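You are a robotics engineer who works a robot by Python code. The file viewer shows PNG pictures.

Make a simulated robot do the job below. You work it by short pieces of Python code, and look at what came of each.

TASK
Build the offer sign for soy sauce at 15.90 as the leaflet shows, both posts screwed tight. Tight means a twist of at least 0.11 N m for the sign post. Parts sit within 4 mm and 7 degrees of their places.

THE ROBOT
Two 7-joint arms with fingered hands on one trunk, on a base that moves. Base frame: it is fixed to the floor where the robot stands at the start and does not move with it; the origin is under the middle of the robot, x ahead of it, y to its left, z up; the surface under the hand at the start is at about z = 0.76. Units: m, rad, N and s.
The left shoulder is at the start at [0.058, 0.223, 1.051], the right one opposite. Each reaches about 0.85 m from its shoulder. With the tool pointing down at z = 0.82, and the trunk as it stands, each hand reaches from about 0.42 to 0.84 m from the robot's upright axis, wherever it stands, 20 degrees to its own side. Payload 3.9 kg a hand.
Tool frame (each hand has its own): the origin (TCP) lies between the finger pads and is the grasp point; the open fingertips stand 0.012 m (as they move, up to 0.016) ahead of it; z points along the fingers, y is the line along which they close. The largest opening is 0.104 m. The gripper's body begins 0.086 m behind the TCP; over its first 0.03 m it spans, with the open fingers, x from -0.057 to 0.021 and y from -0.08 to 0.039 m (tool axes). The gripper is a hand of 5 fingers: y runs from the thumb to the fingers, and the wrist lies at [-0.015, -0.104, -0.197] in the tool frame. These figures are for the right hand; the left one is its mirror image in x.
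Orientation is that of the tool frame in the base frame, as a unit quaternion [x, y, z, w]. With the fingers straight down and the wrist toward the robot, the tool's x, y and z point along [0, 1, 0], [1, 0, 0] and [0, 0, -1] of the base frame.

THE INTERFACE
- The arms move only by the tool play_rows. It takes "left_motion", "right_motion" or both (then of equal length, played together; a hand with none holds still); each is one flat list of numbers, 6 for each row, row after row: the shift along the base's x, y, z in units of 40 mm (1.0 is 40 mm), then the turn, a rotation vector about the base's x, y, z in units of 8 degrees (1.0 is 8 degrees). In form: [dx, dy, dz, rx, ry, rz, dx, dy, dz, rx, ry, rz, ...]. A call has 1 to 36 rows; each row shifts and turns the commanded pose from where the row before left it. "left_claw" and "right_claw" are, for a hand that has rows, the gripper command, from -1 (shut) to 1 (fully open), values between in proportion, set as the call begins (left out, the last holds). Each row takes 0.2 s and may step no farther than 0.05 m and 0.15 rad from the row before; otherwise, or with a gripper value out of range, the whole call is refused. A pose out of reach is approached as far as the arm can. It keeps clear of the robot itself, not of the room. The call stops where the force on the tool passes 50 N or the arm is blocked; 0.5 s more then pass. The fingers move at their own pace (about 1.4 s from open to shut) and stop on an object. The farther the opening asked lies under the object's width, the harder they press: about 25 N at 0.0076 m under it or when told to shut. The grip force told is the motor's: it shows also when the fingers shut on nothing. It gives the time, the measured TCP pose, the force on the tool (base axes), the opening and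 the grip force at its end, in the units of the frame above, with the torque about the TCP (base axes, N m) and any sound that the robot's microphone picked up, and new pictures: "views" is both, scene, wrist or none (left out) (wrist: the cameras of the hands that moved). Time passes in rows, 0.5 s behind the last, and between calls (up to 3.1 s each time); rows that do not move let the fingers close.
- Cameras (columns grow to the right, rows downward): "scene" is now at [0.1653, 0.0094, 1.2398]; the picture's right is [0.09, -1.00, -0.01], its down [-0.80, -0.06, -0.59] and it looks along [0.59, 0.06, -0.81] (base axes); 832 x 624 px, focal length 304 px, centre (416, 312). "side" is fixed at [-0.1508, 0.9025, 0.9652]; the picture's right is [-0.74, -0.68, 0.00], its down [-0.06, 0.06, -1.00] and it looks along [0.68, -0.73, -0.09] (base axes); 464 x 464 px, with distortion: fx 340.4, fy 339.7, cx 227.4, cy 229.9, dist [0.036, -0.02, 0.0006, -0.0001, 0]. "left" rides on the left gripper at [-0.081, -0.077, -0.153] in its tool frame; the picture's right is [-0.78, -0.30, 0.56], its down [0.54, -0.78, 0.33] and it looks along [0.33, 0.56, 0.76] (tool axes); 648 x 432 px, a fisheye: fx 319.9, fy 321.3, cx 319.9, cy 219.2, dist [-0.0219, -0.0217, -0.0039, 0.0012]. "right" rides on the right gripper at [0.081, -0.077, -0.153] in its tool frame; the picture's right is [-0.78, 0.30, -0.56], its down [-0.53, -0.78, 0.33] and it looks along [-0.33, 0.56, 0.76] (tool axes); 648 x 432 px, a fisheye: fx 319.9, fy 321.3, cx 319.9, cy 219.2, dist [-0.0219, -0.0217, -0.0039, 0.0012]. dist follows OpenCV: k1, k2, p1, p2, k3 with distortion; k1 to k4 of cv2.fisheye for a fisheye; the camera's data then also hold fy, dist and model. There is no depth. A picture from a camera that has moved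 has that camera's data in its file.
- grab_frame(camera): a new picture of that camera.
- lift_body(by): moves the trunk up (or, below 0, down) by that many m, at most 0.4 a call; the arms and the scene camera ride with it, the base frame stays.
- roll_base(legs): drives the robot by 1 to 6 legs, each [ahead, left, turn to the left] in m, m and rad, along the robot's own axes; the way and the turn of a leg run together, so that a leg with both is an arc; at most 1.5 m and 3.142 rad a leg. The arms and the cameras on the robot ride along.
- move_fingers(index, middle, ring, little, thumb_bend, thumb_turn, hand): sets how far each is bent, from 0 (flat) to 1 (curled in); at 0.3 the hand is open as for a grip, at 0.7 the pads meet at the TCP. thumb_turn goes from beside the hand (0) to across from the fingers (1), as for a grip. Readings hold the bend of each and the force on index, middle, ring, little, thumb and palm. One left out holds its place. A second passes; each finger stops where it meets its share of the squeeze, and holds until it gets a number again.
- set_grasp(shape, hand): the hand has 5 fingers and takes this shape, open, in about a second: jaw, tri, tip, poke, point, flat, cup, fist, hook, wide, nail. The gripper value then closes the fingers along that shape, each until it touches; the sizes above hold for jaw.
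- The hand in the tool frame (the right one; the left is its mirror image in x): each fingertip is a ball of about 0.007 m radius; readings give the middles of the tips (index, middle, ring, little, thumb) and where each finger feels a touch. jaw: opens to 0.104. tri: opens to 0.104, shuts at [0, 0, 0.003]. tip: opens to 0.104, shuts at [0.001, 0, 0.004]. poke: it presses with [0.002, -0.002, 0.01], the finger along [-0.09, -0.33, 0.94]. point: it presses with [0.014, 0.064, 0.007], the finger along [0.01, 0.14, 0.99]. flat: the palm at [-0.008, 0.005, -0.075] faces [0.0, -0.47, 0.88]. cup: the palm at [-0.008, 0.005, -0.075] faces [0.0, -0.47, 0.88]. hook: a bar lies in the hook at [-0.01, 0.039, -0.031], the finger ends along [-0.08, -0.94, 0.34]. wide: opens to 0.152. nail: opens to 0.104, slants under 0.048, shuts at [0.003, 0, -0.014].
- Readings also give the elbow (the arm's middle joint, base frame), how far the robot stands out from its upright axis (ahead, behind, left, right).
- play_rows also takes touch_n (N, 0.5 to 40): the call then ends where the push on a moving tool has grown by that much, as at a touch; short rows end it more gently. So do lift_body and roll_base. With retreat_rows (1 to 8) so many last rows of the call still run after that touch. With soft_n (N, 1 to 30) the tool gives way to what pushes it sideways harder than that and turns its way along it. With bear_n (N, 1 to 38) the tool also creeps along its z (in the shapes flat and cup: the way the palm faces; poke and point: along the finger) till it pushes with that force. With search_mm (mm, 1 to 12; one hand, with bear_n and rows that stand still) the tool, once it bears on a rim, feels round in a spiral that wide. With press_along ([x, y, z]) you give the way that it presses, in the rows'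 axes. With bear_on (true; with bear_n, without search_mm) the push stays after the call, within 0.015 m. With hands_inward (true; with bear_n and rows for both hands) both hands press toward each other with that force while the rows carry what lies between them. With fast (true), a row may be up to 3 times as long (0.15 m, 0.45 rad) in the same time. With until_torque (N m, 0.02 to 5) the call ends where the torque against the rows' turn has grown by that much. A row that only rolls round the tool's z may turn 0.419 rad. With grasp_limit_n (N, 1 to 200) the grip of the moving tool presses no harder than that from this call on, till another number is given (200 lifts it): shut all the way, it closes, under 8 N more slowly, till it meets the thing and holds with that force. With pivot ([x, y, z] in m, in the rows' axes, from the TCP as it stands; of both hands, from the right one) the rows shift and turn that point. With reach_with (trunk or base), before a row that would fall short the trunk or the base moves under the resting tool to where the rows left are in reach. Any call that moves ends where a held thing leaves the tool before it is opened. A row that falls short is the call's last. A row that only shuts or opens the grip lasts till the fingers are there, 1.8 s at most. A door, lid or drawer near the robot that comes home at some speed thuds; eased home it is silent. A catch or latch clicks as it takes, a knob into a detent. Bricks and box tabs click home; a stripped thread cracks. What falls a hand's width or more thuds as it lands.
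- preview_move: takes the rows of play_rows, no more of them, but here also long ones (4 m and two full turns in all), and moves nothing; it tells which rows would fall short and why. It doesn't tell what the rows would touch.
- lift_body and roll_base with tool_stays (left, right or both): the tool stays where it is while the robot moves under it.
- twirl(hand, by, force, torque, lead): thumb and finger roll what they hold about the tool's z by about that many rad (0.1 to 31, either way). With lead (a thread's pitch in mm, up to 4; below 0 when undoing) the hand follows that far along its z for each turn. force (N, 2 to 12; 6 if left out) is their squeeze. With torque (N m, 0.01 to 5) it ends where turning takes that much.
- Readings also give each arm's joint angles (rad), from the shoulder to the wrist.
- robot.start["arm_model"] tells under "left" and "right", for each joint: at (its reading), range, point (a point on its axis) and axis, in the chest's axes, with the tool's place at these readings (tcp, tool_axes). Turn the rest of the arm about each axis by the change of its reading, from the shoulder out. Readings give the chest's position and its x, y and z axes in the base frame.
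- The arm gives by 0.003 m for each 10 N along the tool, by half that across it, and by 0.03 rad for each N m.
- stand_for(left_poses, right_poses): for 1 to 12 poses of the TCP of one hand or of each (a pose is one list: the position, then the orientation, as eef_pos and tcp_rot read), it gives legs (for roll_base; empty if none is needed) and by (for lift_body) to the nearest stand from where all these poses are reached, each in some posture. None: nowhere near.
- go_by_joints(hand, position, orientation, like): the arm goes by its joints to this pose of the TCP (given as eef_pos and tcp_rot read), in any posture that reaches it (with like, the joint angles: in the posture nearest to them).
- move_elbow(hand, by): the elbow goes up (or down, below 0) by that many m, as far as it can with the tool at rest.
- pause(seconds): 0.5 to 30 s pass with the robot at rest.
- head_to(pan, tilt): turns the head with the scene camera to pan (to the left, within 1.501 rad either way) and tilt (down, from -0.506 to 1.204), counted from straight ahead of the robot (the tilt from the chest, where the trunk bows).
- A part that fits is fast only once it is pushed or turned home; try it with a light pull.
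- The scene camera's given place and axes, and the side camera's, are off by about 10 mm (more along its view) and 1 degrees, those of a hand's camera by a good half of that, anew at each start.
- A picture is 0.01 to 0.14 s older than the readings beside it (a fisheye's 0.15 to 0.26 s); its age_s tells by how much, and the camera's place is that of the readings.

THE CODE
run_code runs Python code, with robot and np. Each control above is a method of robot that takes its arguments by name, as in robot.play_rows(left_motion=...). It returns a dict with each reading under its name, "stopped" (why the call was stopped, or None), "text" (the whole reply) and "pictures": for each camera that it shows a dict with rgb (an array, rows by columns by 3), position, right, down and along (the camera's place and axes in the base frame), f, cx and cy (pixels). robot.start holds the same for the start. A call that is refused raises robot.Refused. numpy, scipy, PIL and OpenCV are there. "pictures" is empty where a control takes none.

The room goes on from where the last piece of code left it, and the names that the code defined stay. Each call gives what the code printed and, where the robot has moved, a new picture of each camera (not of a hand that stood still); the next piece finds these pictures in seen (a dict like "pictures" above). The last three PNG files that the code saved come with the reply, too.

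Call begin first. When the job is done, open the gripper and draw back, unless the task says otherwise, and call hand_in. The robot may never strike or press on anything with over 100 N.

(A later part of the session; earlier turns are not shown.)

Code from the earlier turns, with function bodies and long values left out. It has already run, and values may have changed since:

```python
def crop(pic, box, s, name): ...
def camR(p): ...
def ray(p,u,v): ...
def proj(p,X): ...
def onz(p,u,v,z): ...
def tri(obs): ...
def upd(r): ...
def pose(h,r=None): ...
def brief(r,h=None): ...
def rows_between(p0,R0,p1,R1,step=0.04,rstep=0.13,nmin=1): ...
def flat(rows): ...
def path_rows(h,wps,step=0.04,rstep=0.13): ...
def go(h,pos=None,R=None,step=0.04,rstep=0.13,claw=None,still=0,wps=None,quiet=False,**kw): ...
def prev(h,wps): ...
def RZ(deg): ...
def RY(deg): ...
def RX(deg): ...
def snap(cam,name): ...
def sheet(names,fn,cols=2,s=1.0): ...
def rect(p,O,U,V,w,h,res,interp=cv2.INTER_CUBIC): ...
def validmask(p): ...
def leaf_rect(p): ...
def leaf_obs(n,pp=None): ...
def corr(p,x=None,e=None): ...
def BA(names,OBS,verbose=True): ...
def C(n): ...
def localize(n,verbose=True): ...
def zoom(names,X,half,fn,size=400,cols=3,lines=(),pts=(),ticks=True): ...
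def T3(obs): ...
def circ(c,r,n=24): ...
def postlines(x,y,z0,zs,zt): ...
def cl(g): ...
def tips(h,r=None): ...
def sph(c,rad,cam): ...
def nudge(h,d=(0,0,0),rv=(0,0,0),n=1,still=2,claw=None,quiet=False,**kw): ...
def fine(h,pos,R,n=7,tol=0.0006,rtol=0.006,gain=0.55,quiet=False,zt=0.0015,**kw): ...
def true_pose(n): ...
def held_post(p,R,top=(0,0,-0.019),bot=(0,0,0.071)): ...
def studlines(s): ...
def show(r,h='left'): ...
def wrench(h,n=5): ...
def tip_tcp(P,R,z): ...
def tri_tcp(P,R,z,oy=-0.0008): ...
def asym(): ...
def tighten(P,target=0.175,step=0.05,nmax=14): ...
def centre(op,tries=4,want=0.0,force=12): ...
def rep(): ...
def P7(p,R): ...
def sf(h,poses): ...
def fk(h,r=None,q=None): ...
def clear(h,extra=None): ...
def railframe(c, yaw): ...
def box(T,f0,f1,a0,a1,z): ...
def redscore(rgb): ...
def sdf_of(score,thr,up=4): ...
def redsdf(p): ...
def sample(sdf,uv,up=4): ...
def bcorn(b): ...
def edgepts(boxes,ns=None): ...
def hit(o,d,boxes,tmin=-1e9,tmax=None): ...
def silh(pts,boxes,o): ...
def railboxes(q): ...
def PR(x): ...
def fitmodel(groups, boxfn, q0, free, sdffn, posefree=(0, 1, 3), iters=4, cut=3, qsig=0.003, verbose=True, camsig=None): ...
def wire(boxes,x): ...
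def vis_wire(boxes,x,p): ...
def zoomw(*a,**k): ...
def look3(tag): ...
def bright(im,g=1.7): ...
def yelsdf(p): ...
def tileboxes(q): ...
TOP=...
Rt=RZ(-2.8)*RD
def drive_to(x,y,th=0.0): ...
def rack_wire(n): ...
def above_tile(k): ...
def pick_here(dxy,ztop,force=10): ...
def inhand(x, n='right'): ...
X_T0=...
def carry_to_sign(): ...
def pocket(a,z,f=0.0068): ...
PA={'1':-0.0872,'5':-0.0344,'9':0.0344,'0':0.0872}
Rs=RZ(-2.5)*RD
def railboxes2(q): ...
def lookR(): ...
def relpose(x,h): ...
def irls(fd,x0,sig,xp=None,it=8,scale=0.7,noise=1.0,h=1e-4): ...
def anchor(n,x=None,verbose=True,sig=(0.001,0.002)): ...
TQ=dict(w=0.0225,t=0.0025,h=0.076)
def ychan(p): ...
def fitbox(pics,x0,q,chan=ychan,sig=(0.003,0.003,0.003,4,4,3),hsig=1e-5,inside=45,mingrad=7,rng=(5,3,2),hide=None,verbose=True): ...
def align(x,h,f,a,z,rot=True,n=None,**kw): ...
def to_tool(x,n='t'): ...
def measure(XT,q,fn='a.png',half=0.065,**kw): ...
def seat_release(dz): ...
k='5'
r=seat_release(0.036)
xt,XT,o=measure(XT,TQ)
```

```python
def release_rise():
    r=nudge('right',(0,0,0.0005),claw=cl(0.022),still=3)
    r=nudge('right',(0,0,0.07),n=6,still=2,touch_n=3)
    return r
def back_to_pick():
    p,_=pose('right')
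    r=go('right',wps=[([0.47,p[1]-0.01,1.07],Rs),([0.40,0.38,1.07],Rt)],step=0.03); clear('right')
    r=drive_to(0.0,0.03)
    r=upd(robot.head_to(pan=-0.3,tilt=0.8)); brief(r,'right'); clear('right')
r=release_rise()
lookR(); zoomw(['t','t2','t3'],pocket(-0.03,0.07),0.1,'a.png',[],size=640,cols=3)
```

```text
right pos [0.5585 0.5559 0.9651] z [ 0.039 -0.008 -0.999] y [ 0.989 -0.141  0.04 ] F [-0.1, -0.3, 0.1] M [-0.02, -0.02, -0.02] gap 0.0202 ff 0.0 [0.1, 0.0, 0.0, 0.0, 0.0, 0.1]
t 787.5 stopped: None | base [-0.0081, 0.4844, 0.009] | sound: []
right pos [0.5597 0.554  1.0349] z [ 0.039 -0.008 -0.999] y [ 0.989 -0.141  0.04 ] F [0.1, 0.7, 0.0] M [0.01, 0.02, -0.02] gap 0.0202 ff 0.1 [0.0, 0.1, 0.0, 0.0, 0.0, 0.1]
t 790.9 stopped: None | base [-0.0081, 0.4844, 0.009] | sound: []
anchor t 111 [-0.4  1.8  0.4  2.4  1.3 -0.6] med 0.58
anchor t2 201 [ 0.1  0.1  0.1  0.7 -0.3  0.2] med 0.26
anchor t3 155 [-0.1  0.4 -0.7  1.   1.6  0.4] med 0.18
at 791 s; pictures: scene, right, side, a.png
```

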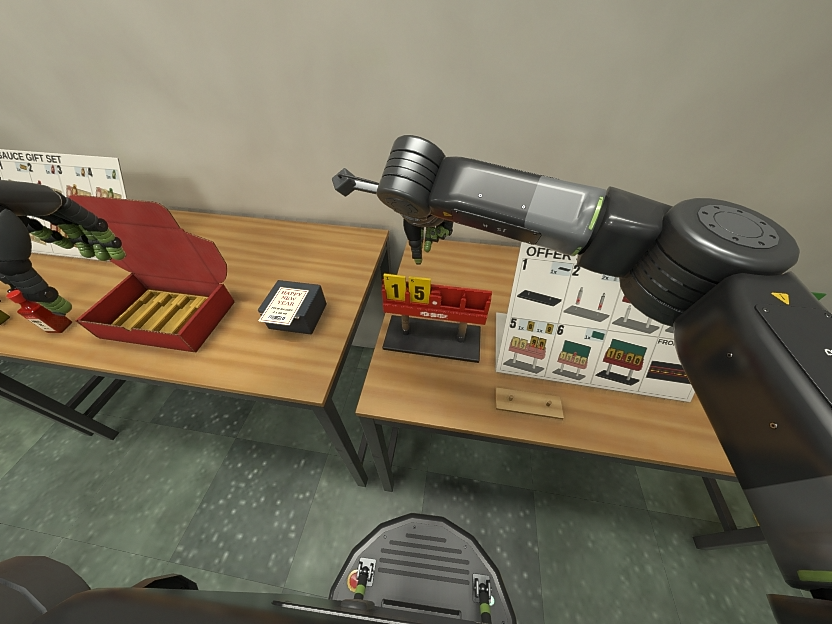

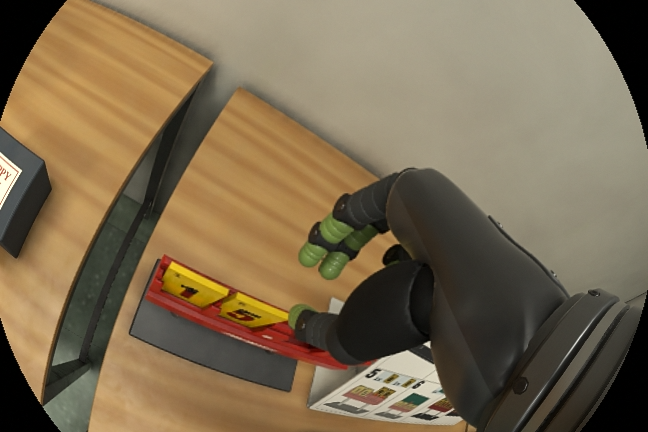

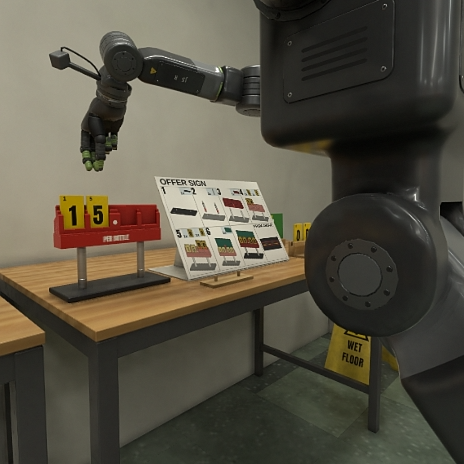

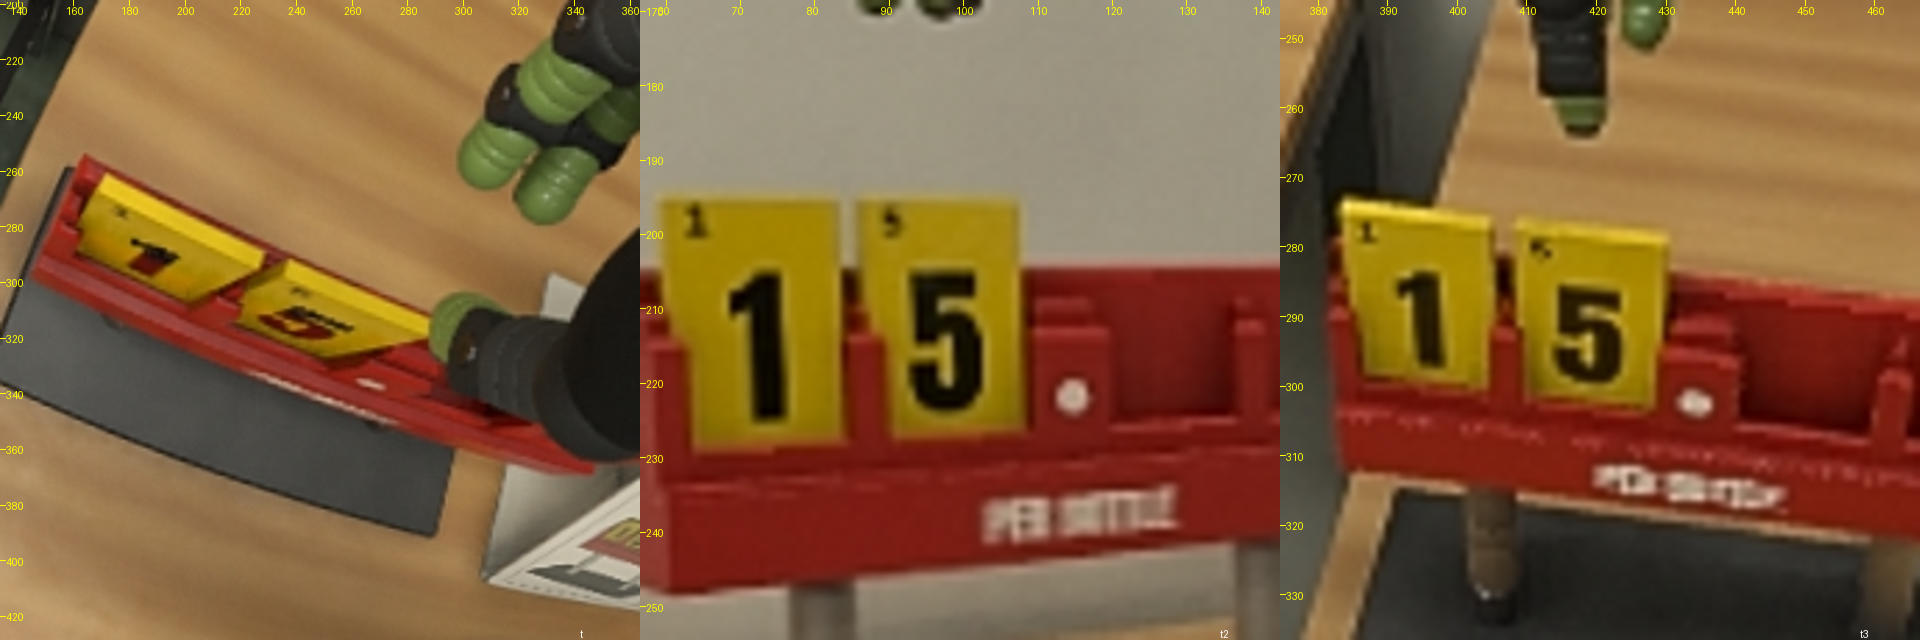

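```python
back_to_pick()
k='9'
r=go('right',[0.41,-0.16,1.0],Rt,step=0.03)
above_tile(k); clear('right')
```

```text
right pos [0.401  0.3806 1.0704] z [ 0.001 -0.001 -1.   ] y [ 0.999 -0.042  0.001] F [0.3, -0.6, 0.0] M [0.01, -0.02, 0.0] gap 0.0202 ff 0.1 [0.1, 0.0, 0.0, 0.0, 0.1, 0.1]
t 793.9 stopped: None | base [-0.0081, 0.4844, 0.009] | sound: []
axis-to-leaflet: upper 0.385 fore 0.385 wrist 0.364 hand 0.222 cam 0.364 elbow [0.278 0.073 1.215] wrist [0.292 0.371 1.267]
base [0.0033, 0.0369, 0.009] None
right pos [ 0.4065 -0.0685  1.0697] z [ 0.004 -0.004 -1.   ] y [ 0.999 -0.042  0.004] F [0.1, 0.5, -0.2] M [0.02, 0.01, 0.01] gap 0.0202 ff 0.1 [0.1, 0.0, 0.0, 0.1, 0.1, 0.0]
t 798.6 stopped: None | base [0.0033, 0.037, 0.009] | sound: []
axis-to-leaflet: upper 0.486 fore 0.390 wrist 0.337 hand 0.195 cam 0.336 elbow [ 0.287 -0.377  1.215] wrist [ 0.301 -0.079  1.267]
right pos [ 0.4113 -0.1607  1.0008] z [-0.006  0.    -1.   ] y [ 0.999 -0.048 -0.006] F [-0.1, -1.2, 0.5] M [0.01, -0.01, 0.01] gap 0.0202 ff 0.1 [0.0, 0.1, 0.0, 0.0, 0.1, 0.0]
t 799.9 stopped: None | base [0.0033, 0.037, 0.009] | sound: []
right pos [ 0.4078 -0.1627  0.917 ] z [ 0.006  0.003 -1.   ] y [ 0.999 -0.05   0.006] F [-0.2, 0.1, 0.1] M [-0.01, -0.04, 0.03] gap 0.0251 ff 0.0 [0.0, 0.0, 0.1, 0.1, 0.0, 0.1]
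t 801.2 stopped: None | base [0.0033, 0.037, 0.009] | sound: []
right pos [ 0.4126 -0.1613  0.867 ] z [ 0.003 -0.006 -1.   ] y [ 0.999 -0.048  0.003] F [0.7, 0.2, -0.5] M [0.03, -0.02, 0.0] gap 0.0251 ff 0.1 [0.0, 0.1, 0.0, 0.1, 0.1, 0.0]
t 802.7 stopped: None | base [0.0033, 0.037, 0.009] | sound: []
elbow [0.204, -0.4547, 1.119] [[0.0079, 0.0204, 0.0035], [-0.0087, 0.0208, 0.0039], [-0.0248, -0.0069, -0.0563], [-0.0367, -0.0084, -0.0614], [0.0002, -0.0222, 0.0031]]
t 8 e [-0.1  0.4  0.1 -0.3 -0.3  1.3] rms 0.1
[ 0.4126 -0.1609  0.8672] [ 0.4101 -0.1625  0.8455]
axis-to-leaflet: upper 0.549 fore 0.301 wrist 0.256 hand 0.137 cam 0.228 elbow [ 0.203 -0.452  1.117] wrist [ 0.305 -0.172  1.064]
at 803 s; pictures: scene, right, left, side, a.png
```

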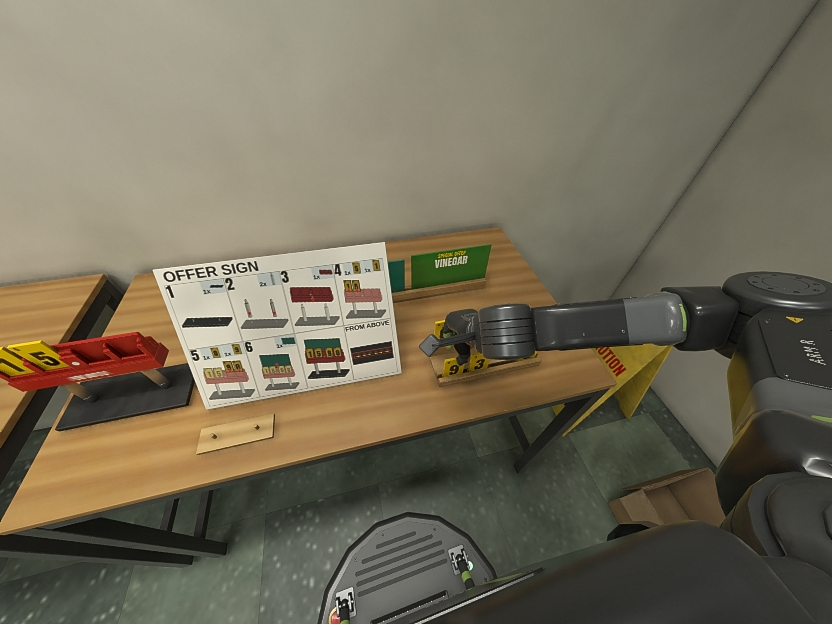

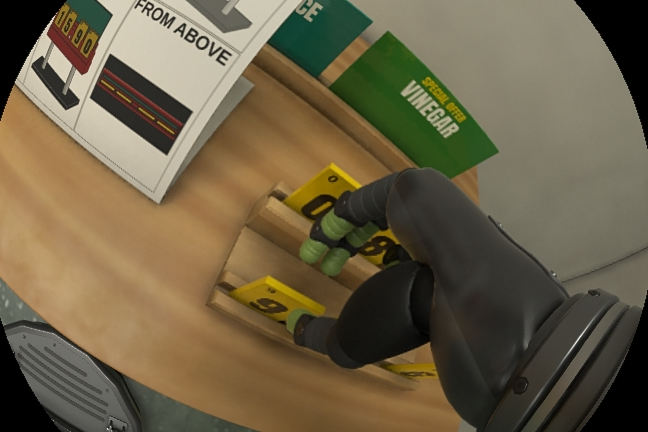

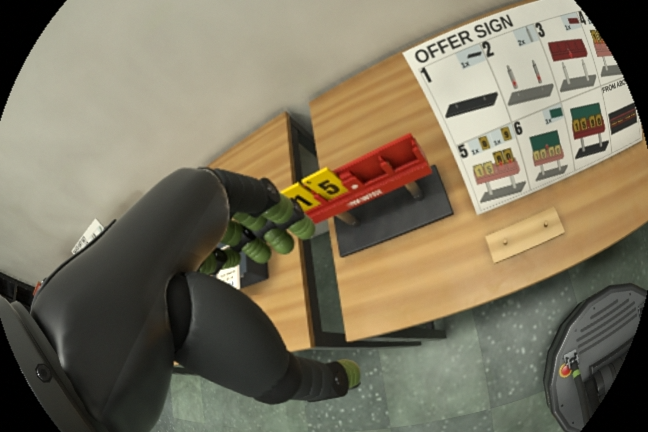

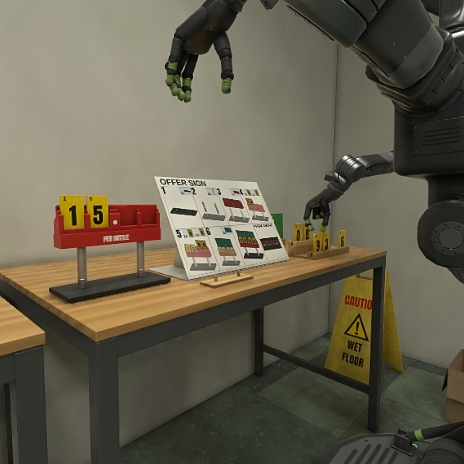

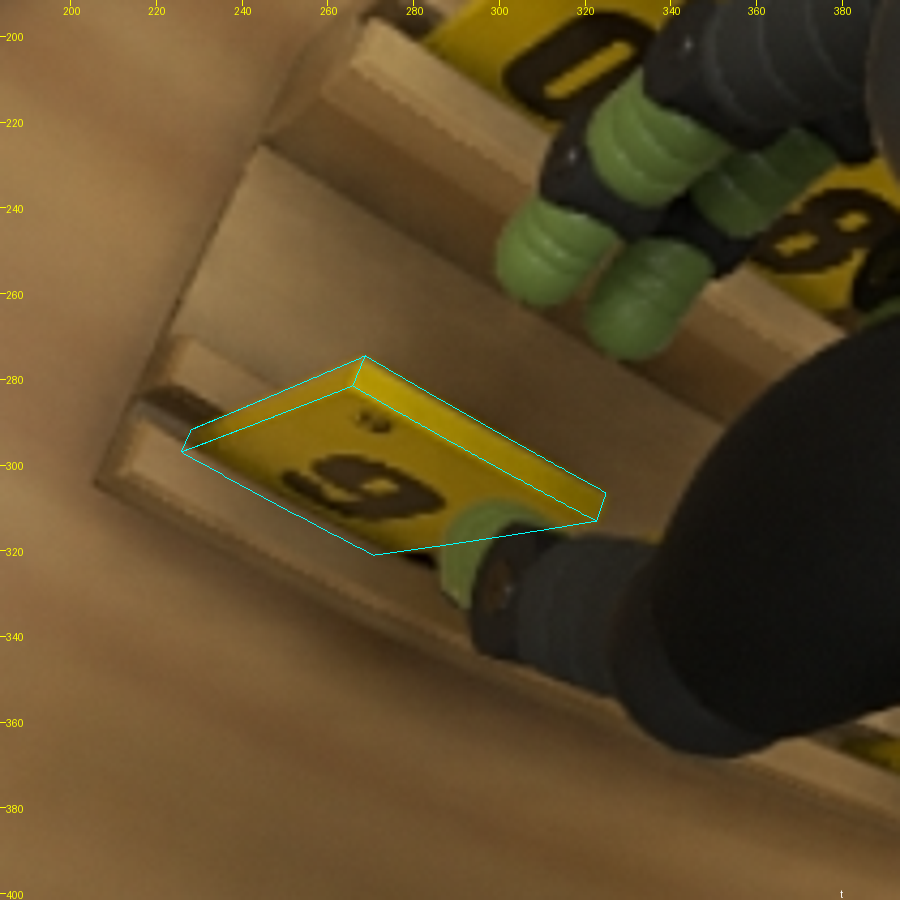

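```python
ok=pick_here((-0.0028,-0.0015),TOP[k][2]); print(ok)
```

```text
right pos [ 0.4089 -0.1633  0.8372] z [ 0.001 -0.007 -1.   ] y [ 0.999 -0.051  0.002] F [0.2, 0.0, 0.2] M [-0.04, 0.0, 0.02] gap 0.0251 ff 0.1 [0.1, 0.1, 0.1, 0.0, 0.1, 0.1]
t 804.7 stopped: None | base [0.0033, 0.037, 0.009] | sound: []
right pos [ 0.409  -0.1632  0.8373] z [ 0.004 -0.004 -1.   ] y [ 0.999 -0.05   0.004] F [0.7, 0.4, -0.2] M [0.0, -0.04, -0.07] gap 0.0001 ff 9.7 [6.6, 4.5, 0.0, 0.1, 10.7, 0.1]
t 806.7 stopped: None | base [0.0033, 0.037, 0.009] | sound: []
[[0.0082, 0.007, 0.0053], [-0.0094, 0.0077, 0.0042], [-0.0249, -0.0064, -0.0614], [-0.0357, -0.0082, -0.067], [0.0008, -0.0082, 0.0029]] [[0.0088, 0.0019, 0.0052], [-0.0095, 0.0026, 0.0035], None, None, [0.0004, -0.0028, 0.0034]] [-0.02, -0.14, 0.19]
right pos [ 0.4092 -0.1633  0.8734] z [-0.006 -0.003 -1.   ] y [ 0.999 -0.05  -0.006] F [0.3, 0.4, -0.3] M [-0.01, -0.04, -0.03] gap 0.0001 ff 9.9 [6.4, 4.6, 0.0, 0.0, 11.1, 0.1]
t 809.1 stopped: None | base [0.0033, 0.037, 0.009] | sound: []
[-0.07, -0.24, -0.16]
right pos [ 0.4094 -0.1636  0.9331] z [-0.003 -0.003 -1.   ] y [ 0.999 -0.05  -0.003] F [-0.6, -0.3, 0.3] M [0.0, -0.01, -0.01] gap 0.0001 ff 10.3 [6.4, 4.7, 0.1, 0.0, 11.1, 0.1]
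t 810.8 stopped: None | base [0.0033, 0.037, 0.009] | sound: []
True
at 811 s; pictures: scene, right, side
```

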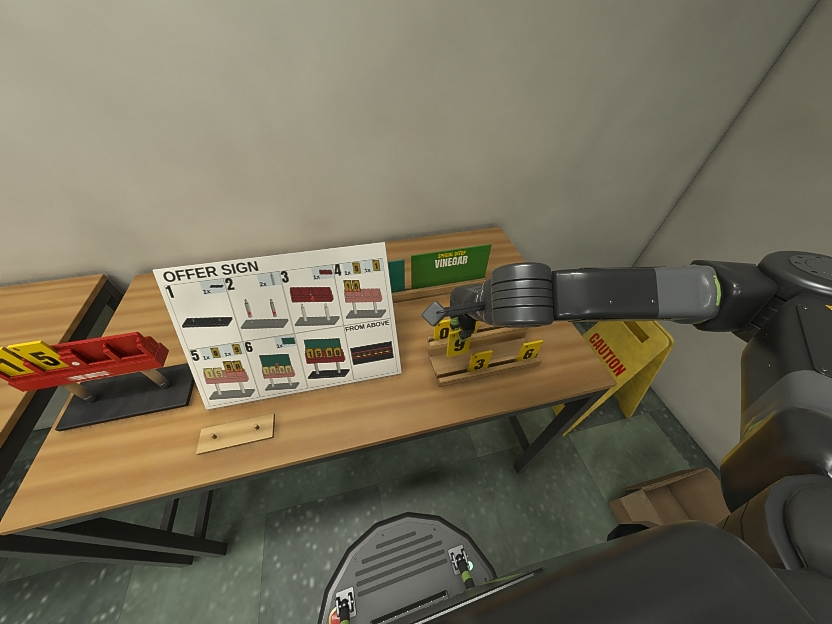

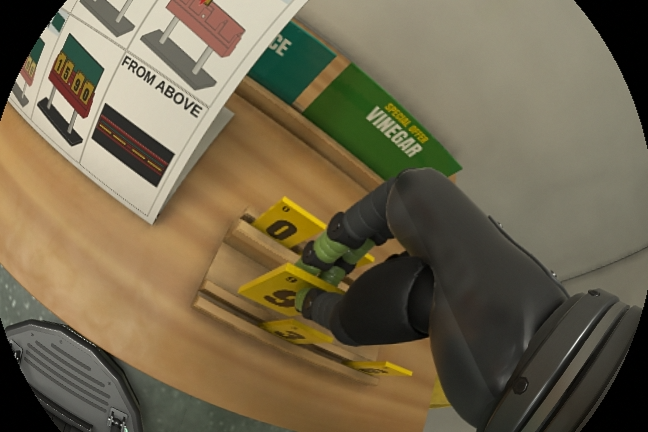

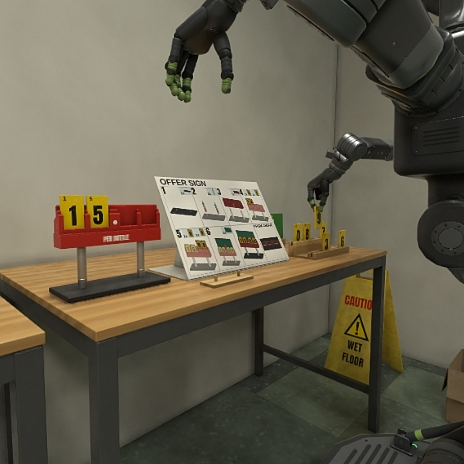

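```python
r=carry_to_sign()
r=go('right',wps=[(pocket(PA[k],0.19,0.09),Rs),(pocket(PA[k],0.172,0.008),Rs)],step=0.025,still=3); clear('right')
xt,XT,o=measure(X_T0+[0,0,-0.002,0,0,0],TQ); print(XT.round(4))
```

```text
right pos [ 0.3996 -0.1203  1.0697] z [-0.002 -0.004 -1.   ] y [ 0.999 -0.051 -0.001] F [-0.4, 0.3, 0.1] M [-0.03, 0.02, -0.03] gap 0.0001 ff 10.0 [6.3, 4.7, 0.1, 0.1, 11.1, 0.0]
t 812.5 stopped: None | base [0.0033, 0.037, 0.009] | sound: []
base [0.0012, 0.5051, 0.002] None
right pos [0.3968 0.3425 1.0694] z [-0.002 -0.004 -1.   ] y [ 0.998 -0.061 -0.001] F [0.0, -0.3, -0.6] M [0.01, -0.02, 0.01] gap 0.0001 ff 9.8 [6.4, 4.8, 0.0, 0.0, 11.1, 0.0]
t 817.3 stopped: None | base [0.0012, 0.5051, 0.002] | sound: []
right pos [0.5476 0.4877 1.0366] z [ 0.003 -0.    -1.   ] y [ 0.999 -0.042  0.003] F [0.6, -0.1, 0.7] M [0.02, 0.04, 0.01] gap 0.0001 ff 9.7 [6.1, 4.3, 0.0, 0.0, 10.6, 0.0]
t 820.7 stopped: None | base [0.0012, 0.5051, 0.002] | sound: []
axis-to-leaflet: upper 0.333 fore 0.299 wrist 0.257 hand 0.152 cam 0.257 elbow [0.336 0.194 1.198] wrist [0.441 0.476 1.234]
anchor t 106 [-0.8  0.9 -0.2  1.3  1.5 -0.5] med 0.45
anchor t2 197 [ 0.1  0.1  0.1  0.7 -0.3  0.2] med 0.24
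anchor t3 155 [ 0.   0.3 -0.7  0.7  1.4  0.2] med 0.29
fit n [62, 73, 75] med 0.14 h 78.3 sd [0.2 0.2 0.3] [0.4 0.2 0.3]
top f,a,z [  9.2  32.8 179.8] bottom [ 13.1  31.4 101.6] yaw/pitch/roll [ 5.  -2.7 -1.3]
[  0.0011   0.0016  -0.0069 -94.971    2.8123 178.7542]
at 821 s; pictures: scene, right, left, side, a.png
```

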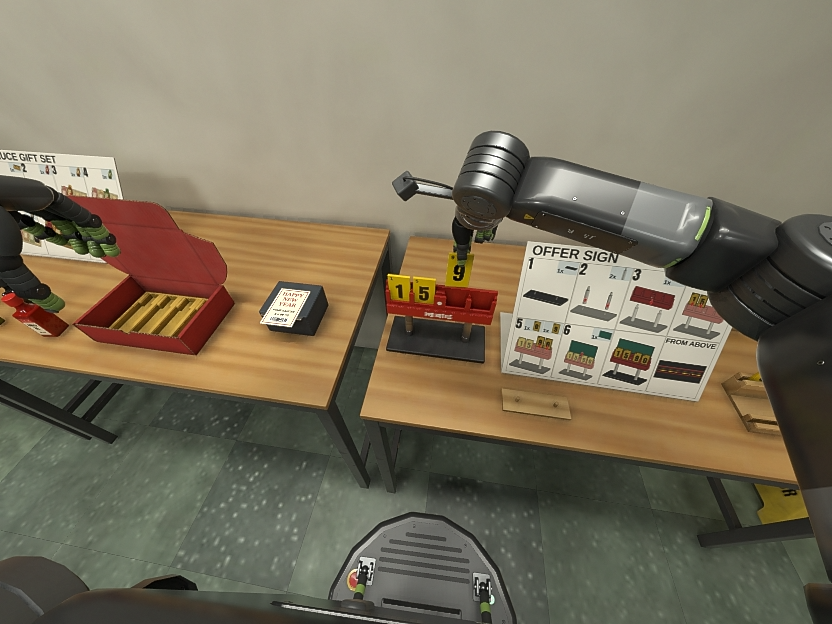

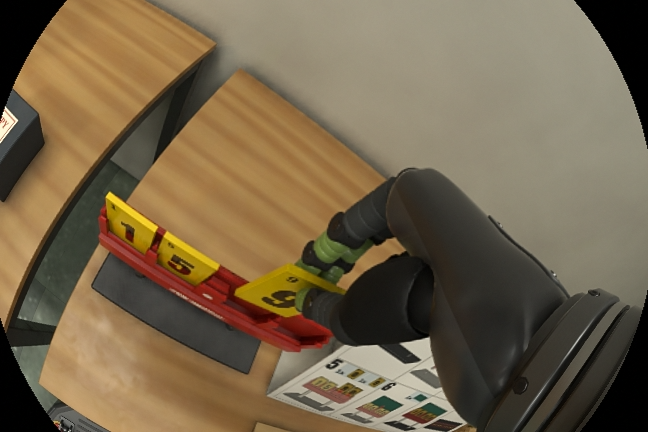

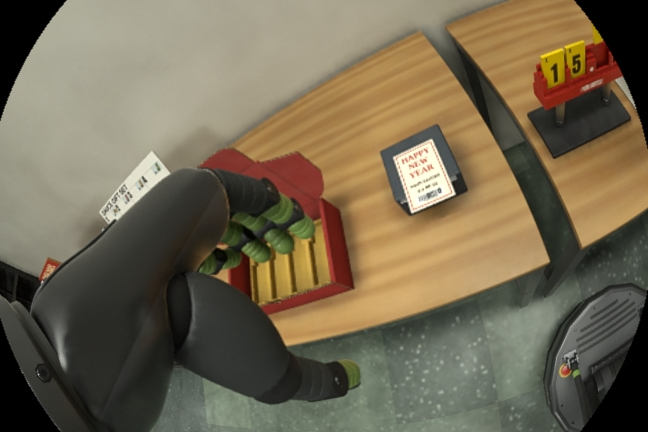

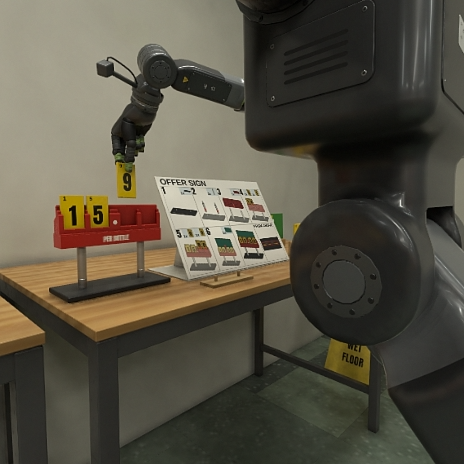

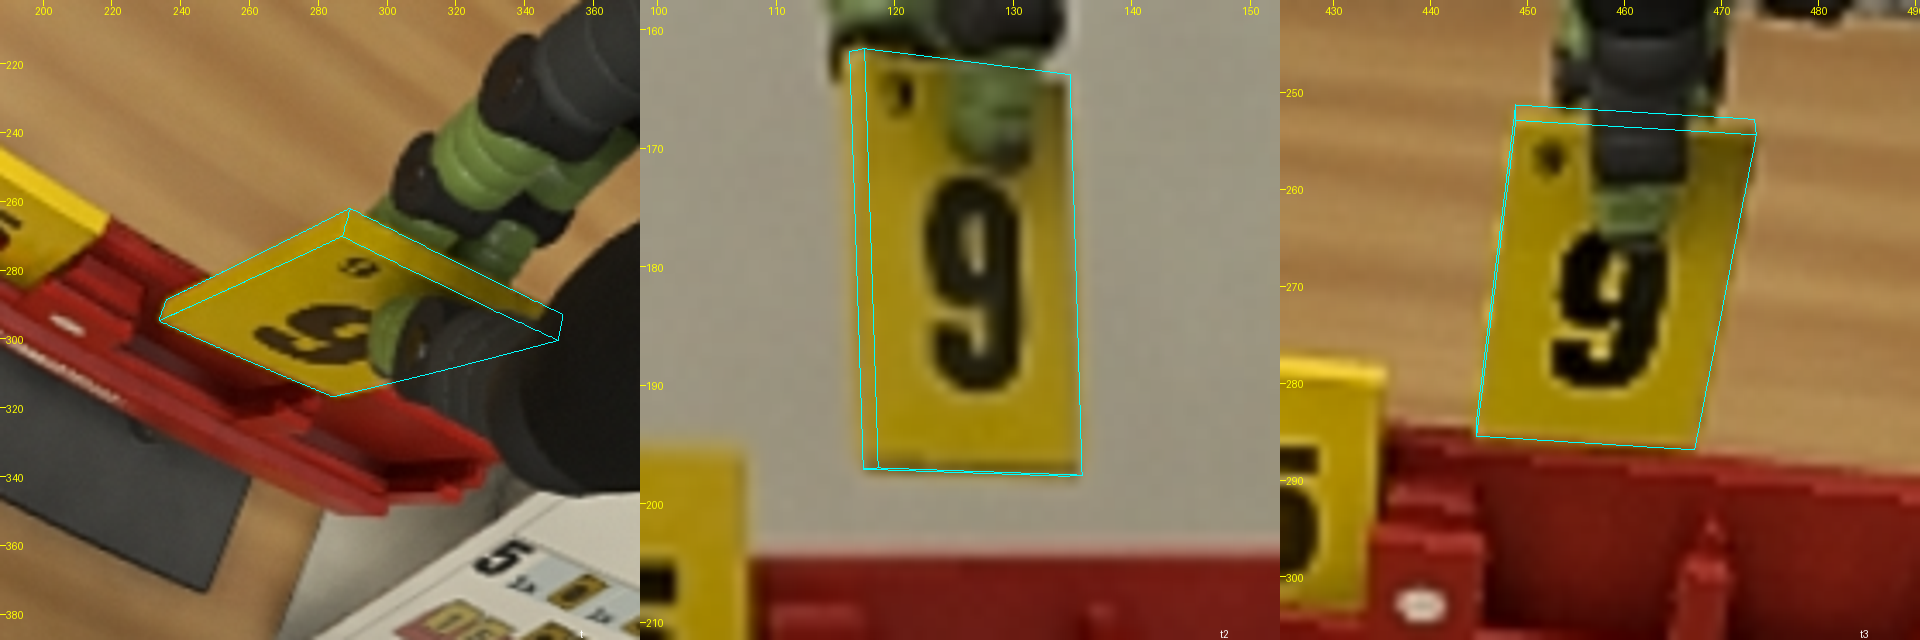

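```python
r=align(xt,TQ['h'],0.009,PA[k],0.088)
xt,XT,o=measure(XT,TQ)
if o[1][0]>6.5 and abs(o[1][1]/1000-PA[k])<0.002:
    r=align(xt,TQ['h'],0.0078,PA[k],0.080,touch_n=2)
    xt,XT,o=measure(XT,TQ); print(XT.round(4))
```

```text
move [  3.9  -3.2 -13.6] turn [-1.3 -2.7 -5. ]
right pos [0.5489 0.4869 1.0227] z [ 0.051 -0.025 -0.998] y [ 0.99  -0.128  0.054] F [-0.3, -0.4, -0.1] M [0.01, -0.02, -0.03] gap 0.0001 ff 9.8 [6.2, 4.9, 0.0, 0.0, 11.0, 0.0]
t 822.4 stopped: None | base [0.0012, 0.5051, 0.002] | sound: []
anchor t 106 [-0.3  1.  -0.3  1.2  0.9  0.3] med 0.41
anchor t2 197 [ 0.1  0.1  0.1  0.6 -0.3  0.2] med 0.22
anchor t3 145 [ 0.   0.3 -0.7  0.7  1.4  0.2] med 0.3
fit n [61, 73, 75] med 0.18 h 78.3 sd [0.2 0.3 0.3] [0.4 0.2 0.3]
top f,a,z [ 10.4  32.8 166.8] bottom [ 9.7 35.3 88.5] yaw/pitch/roll [-0.9  0.6  1.8]
move [ 1.9  0.8 -8.5] turn [1.9 0.5 0.9]
right pos [0.5515 0.4855 1.0141] z [ 0.036  0.005 -0.999] y [ 0.993 -0.115  0.035] F [0.0, -0.5, -0.5] M [-0.01, -0.03, 0.0] gap 0.0001 ff 10.2 [6.2, 4.9, 0.1, 0.0, 11.1, 0.0]
t 823.8 stopped: None | base [0.0012, 0.5051, 0.002] | sound: []
anchor t 99 [-1.3  0.4 -0.2  0.6  1.8 -0.3] med 0.36
anchor t2 177 [ 0.   0.2  0.2  0.5 -0.4  0.2] med 0.22
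anchor t3 145 [ 0.   0.3 -0.7  0.8  1.4  0.3] med 0.27
fit n [61, 88, 101] med 0.14 h 78.3 sd [0.2 0.2 0.3] [0.4 0.2 0.3]
top f,a,z [  7.3  34.9 157.8] bottom [ 7.8 34.6 79.5] yaw/pitch/roll [ 0.6 -0.4 -0.2]
[   0.0018    0.0001   -0.0073  -94.7134    2.3172 -179.7971]
at 824 s; pictures: scene, right, side, a.png
```

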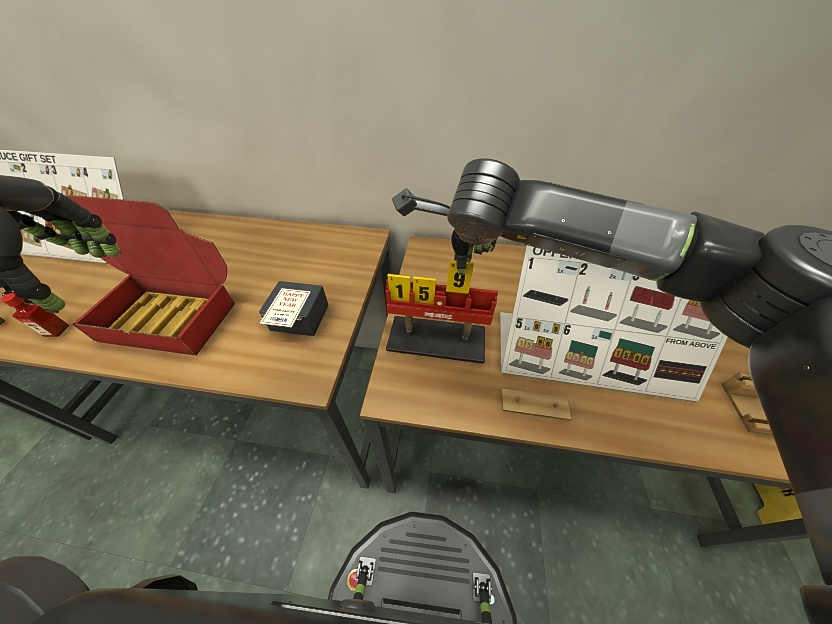

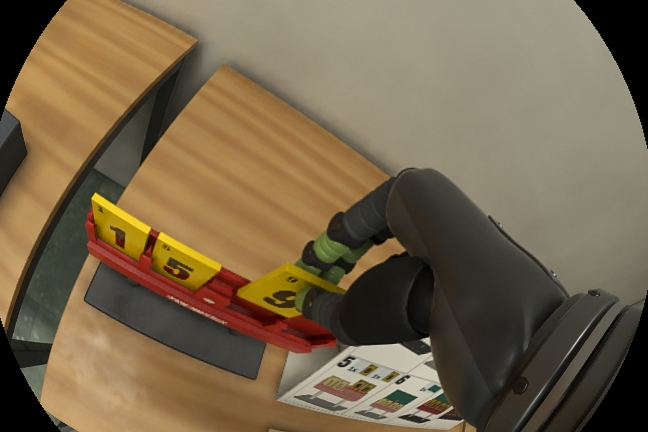

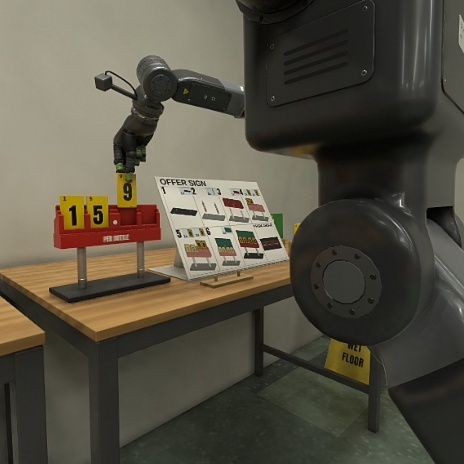

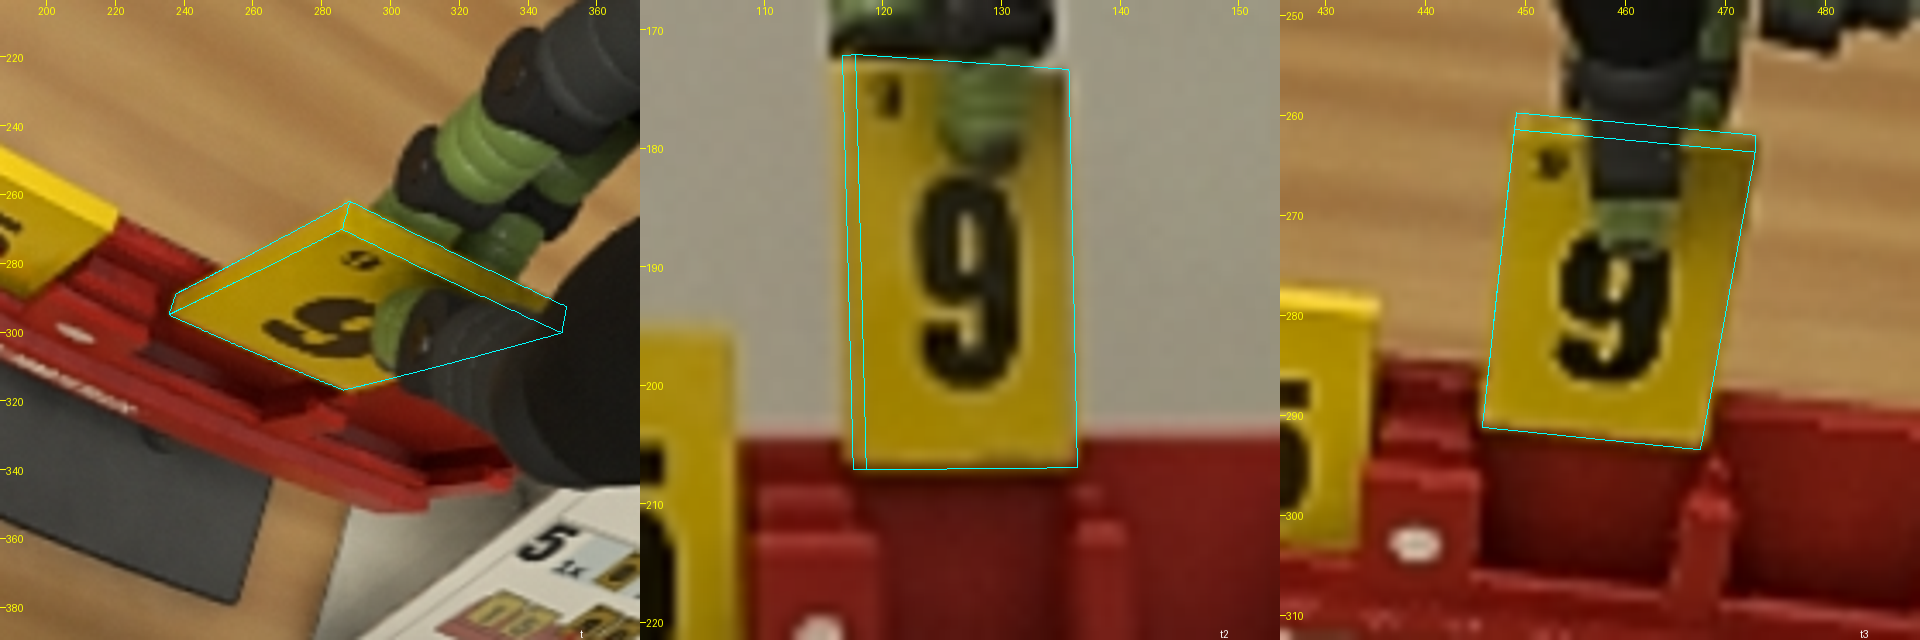

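```python
r=align(xt,TQ['h'],0.0063,PA[k],0.078,rot=False,touch_n=2)
if not r['stopped']: r=nudge('right',(0,0,-0.02),n=10,touch_n=2)
xt,XT,o=measure(XT,TQ); print(XT.round(4)); clear('right')
```

```text
move [ 1.6  0.1 -1.5] turn [0. 0. 0.]
right pos [0.5536 0.4858 1.0129] z [ 0.036  0.005 -0.999] y [ 0.993 -0.115  0.035] F [-0.1, -0.3, 0.1] M [0.01, 0.04, -0.02] gap 0.0001 ff 9.6 [6.2, 5.1, 0.1, 0.0, 11.1, 0.0]
t 825.0 stopped: None | base [0.0012, 0.5051, 0.002] | sound: []
right pos [0.5526 0.487  0.9915] z [ 0.036  0.005 -0.999] y [ 0.993 -0.115  0.035] F [-0.8, -0.4, -0.7] M [0.0, -0.01, -0.01] gap 0.0001 ff 10.3 [6.4, 4.7, 0.1, 0.0, 11.1, 0.1]
t 827.6 stopped: None | base [0.0012, 0.5051, 0.002] | sound: []
anchor t 96 [ 0.3  0.9 -0.1  1.1  0.1  0.1] med 0.43
anchor t2 193 [-0.   0.2  0.2  0.5 -0.4  0.2] med 0.24
anchor t3 144 [ 0.   0.3 -0.7  0.8  1.4  0.2] med 0.29
fit n [57, 67, 100] med 0.18 h 78.3 sd [0.2 0.3 0.3] [0.4 0.2 0.3]
top f,a,z [  6.5  33.4 136.9] bottom [ 6.7 33.5 58.6] yaw/pitch/roll [ 0.3 -0.1  0.1]
[   0.0009   -0.0019   -0.009   -94.3548    2.1245 -179.4831]
axis-to-leaflet: upper 0.321 fore 0.274 wrist 0.232 hand 0.138 cam 0.232 elbow [0.337 0.195 1.176] wrist [0.438 0.481 1.185]
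at 828 s; pictures: scene, right, side, a.png
```

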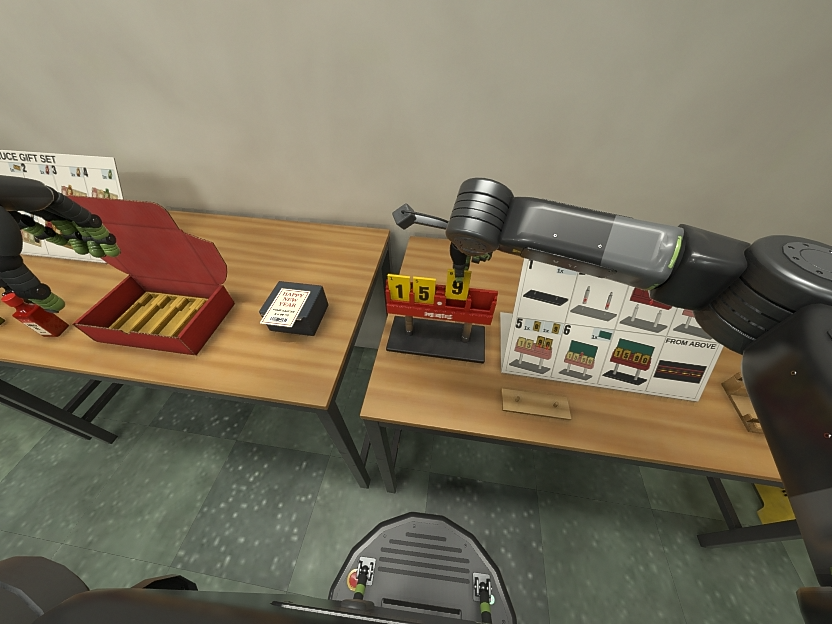

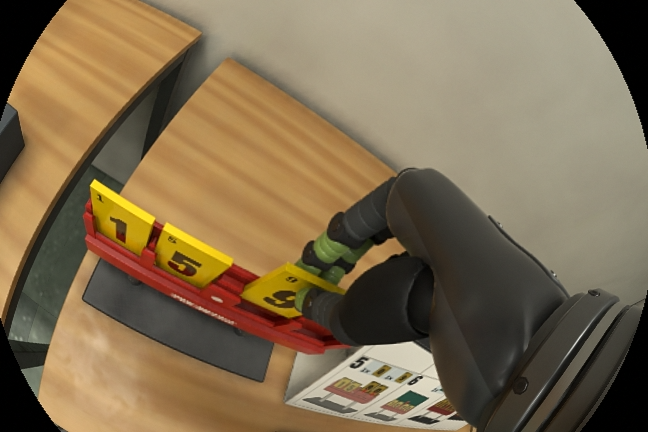

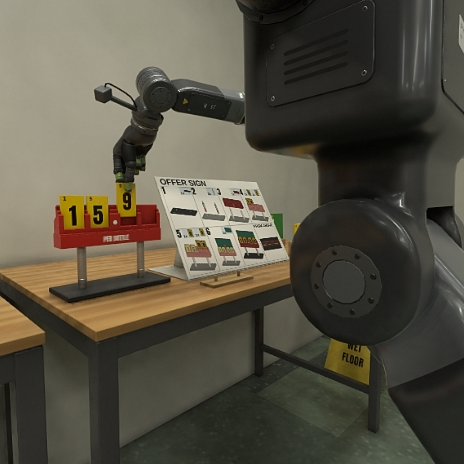

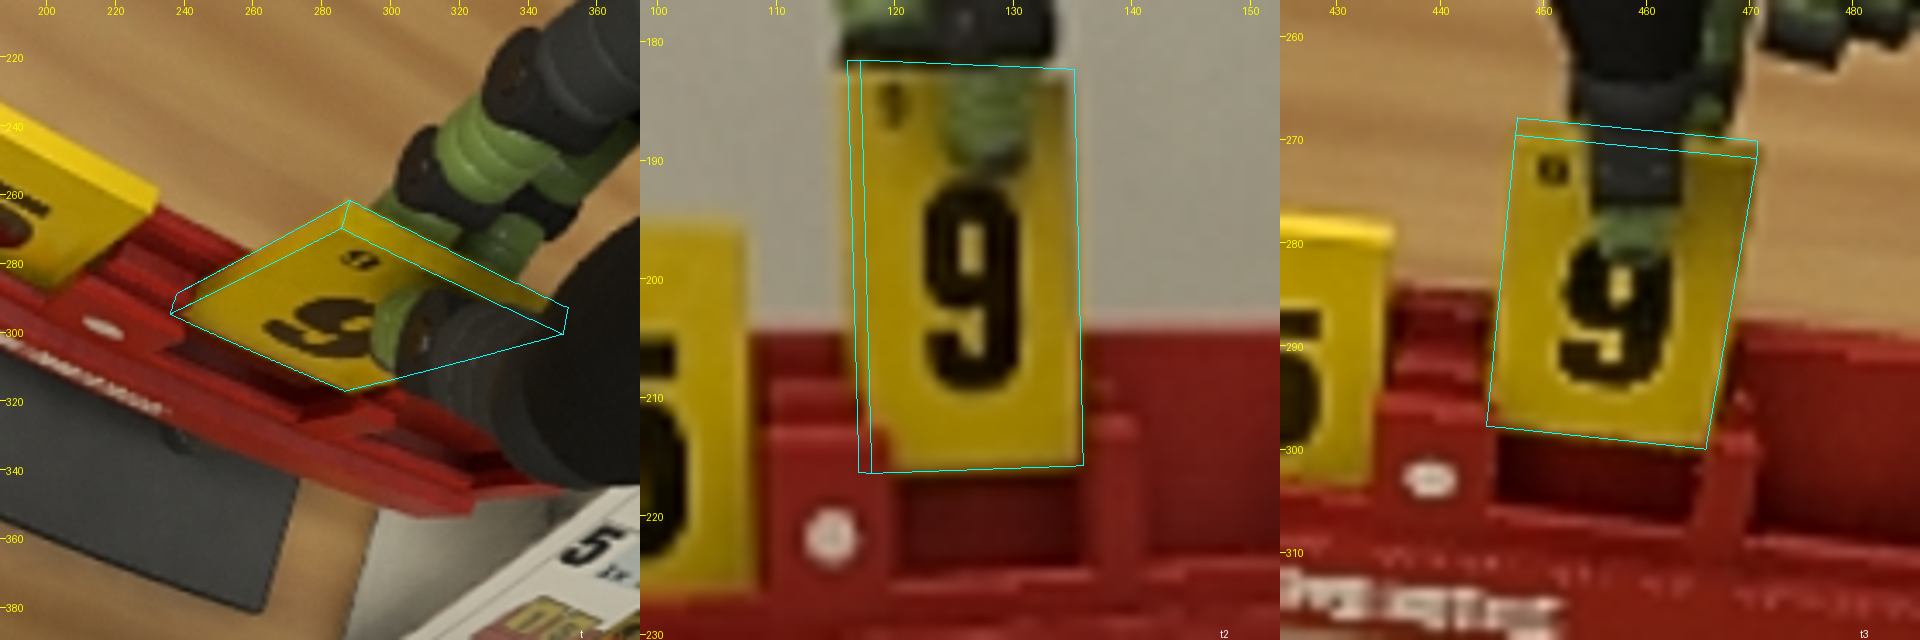

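```python
r=seat_release(0.036)
xt,XT,o=measure(XT,TQ); print(XT.round(4)); clear('right')
if o[0][2]<107.5:
    r=release_rise()
    lookR(); zoomw(['t','t2','t3'],pocket(0.0,0.07),0.13,'b.png',[],size=640,cols=3)
```

```text
right pos [0.553  0.485  0.9633] z [ 0.036  0.005 -0.999] y [ 0.993 -0.115  0.035] F [1.1, -0.2, 0.1] M [-0.03, 0.02, -0.02] gap 0.0001 ff 9.4 [6.1, 5.5, 0.0, 0.0, 11.0, 0.1]
t 831.5 stopped: stopped in row 17 (right hand): the force on the tool changed by as much as was asked; the commanded pose now lies on the row's line, as far along as the tool got | base [0.0012, 0.5051, 0.002] | sound: []
tcp above rail base 100.0
anchor t 101 [-2.3  1.1  0.3  1.1  2.5 -0.9] med 0.34
anchor t2 181 [-0.   0.2  0.2  0.5 -0.4  0.2] med 0.21
anchor t3 145 [-0.   0.3 -0.7  0.7  1.4  0.3] med 0.31
fit n [46, 36, 47] med 0.29 h 78.3 sd [0.3 0.3 0.5] [0.5 0.2 0.5]
top f,a,z [  7.1  34.7 108.1] bottom [ 5.9 36.8 29.8] yaw/pitch/roll [0.3 0.9 1.6]
[   0.0017   -0.0001   -0.008   -94.4297    1.0156 -177.9912]
axis-to-leaflet: upper 0.315 fore 0.260 wrist 0.217 hand 0.131 cam 0.217 elbow [0.336 0.194 1.162] wrist [0.438 0.479 1.157]
at 832 s; pictures: scene, right, side, a.png
```

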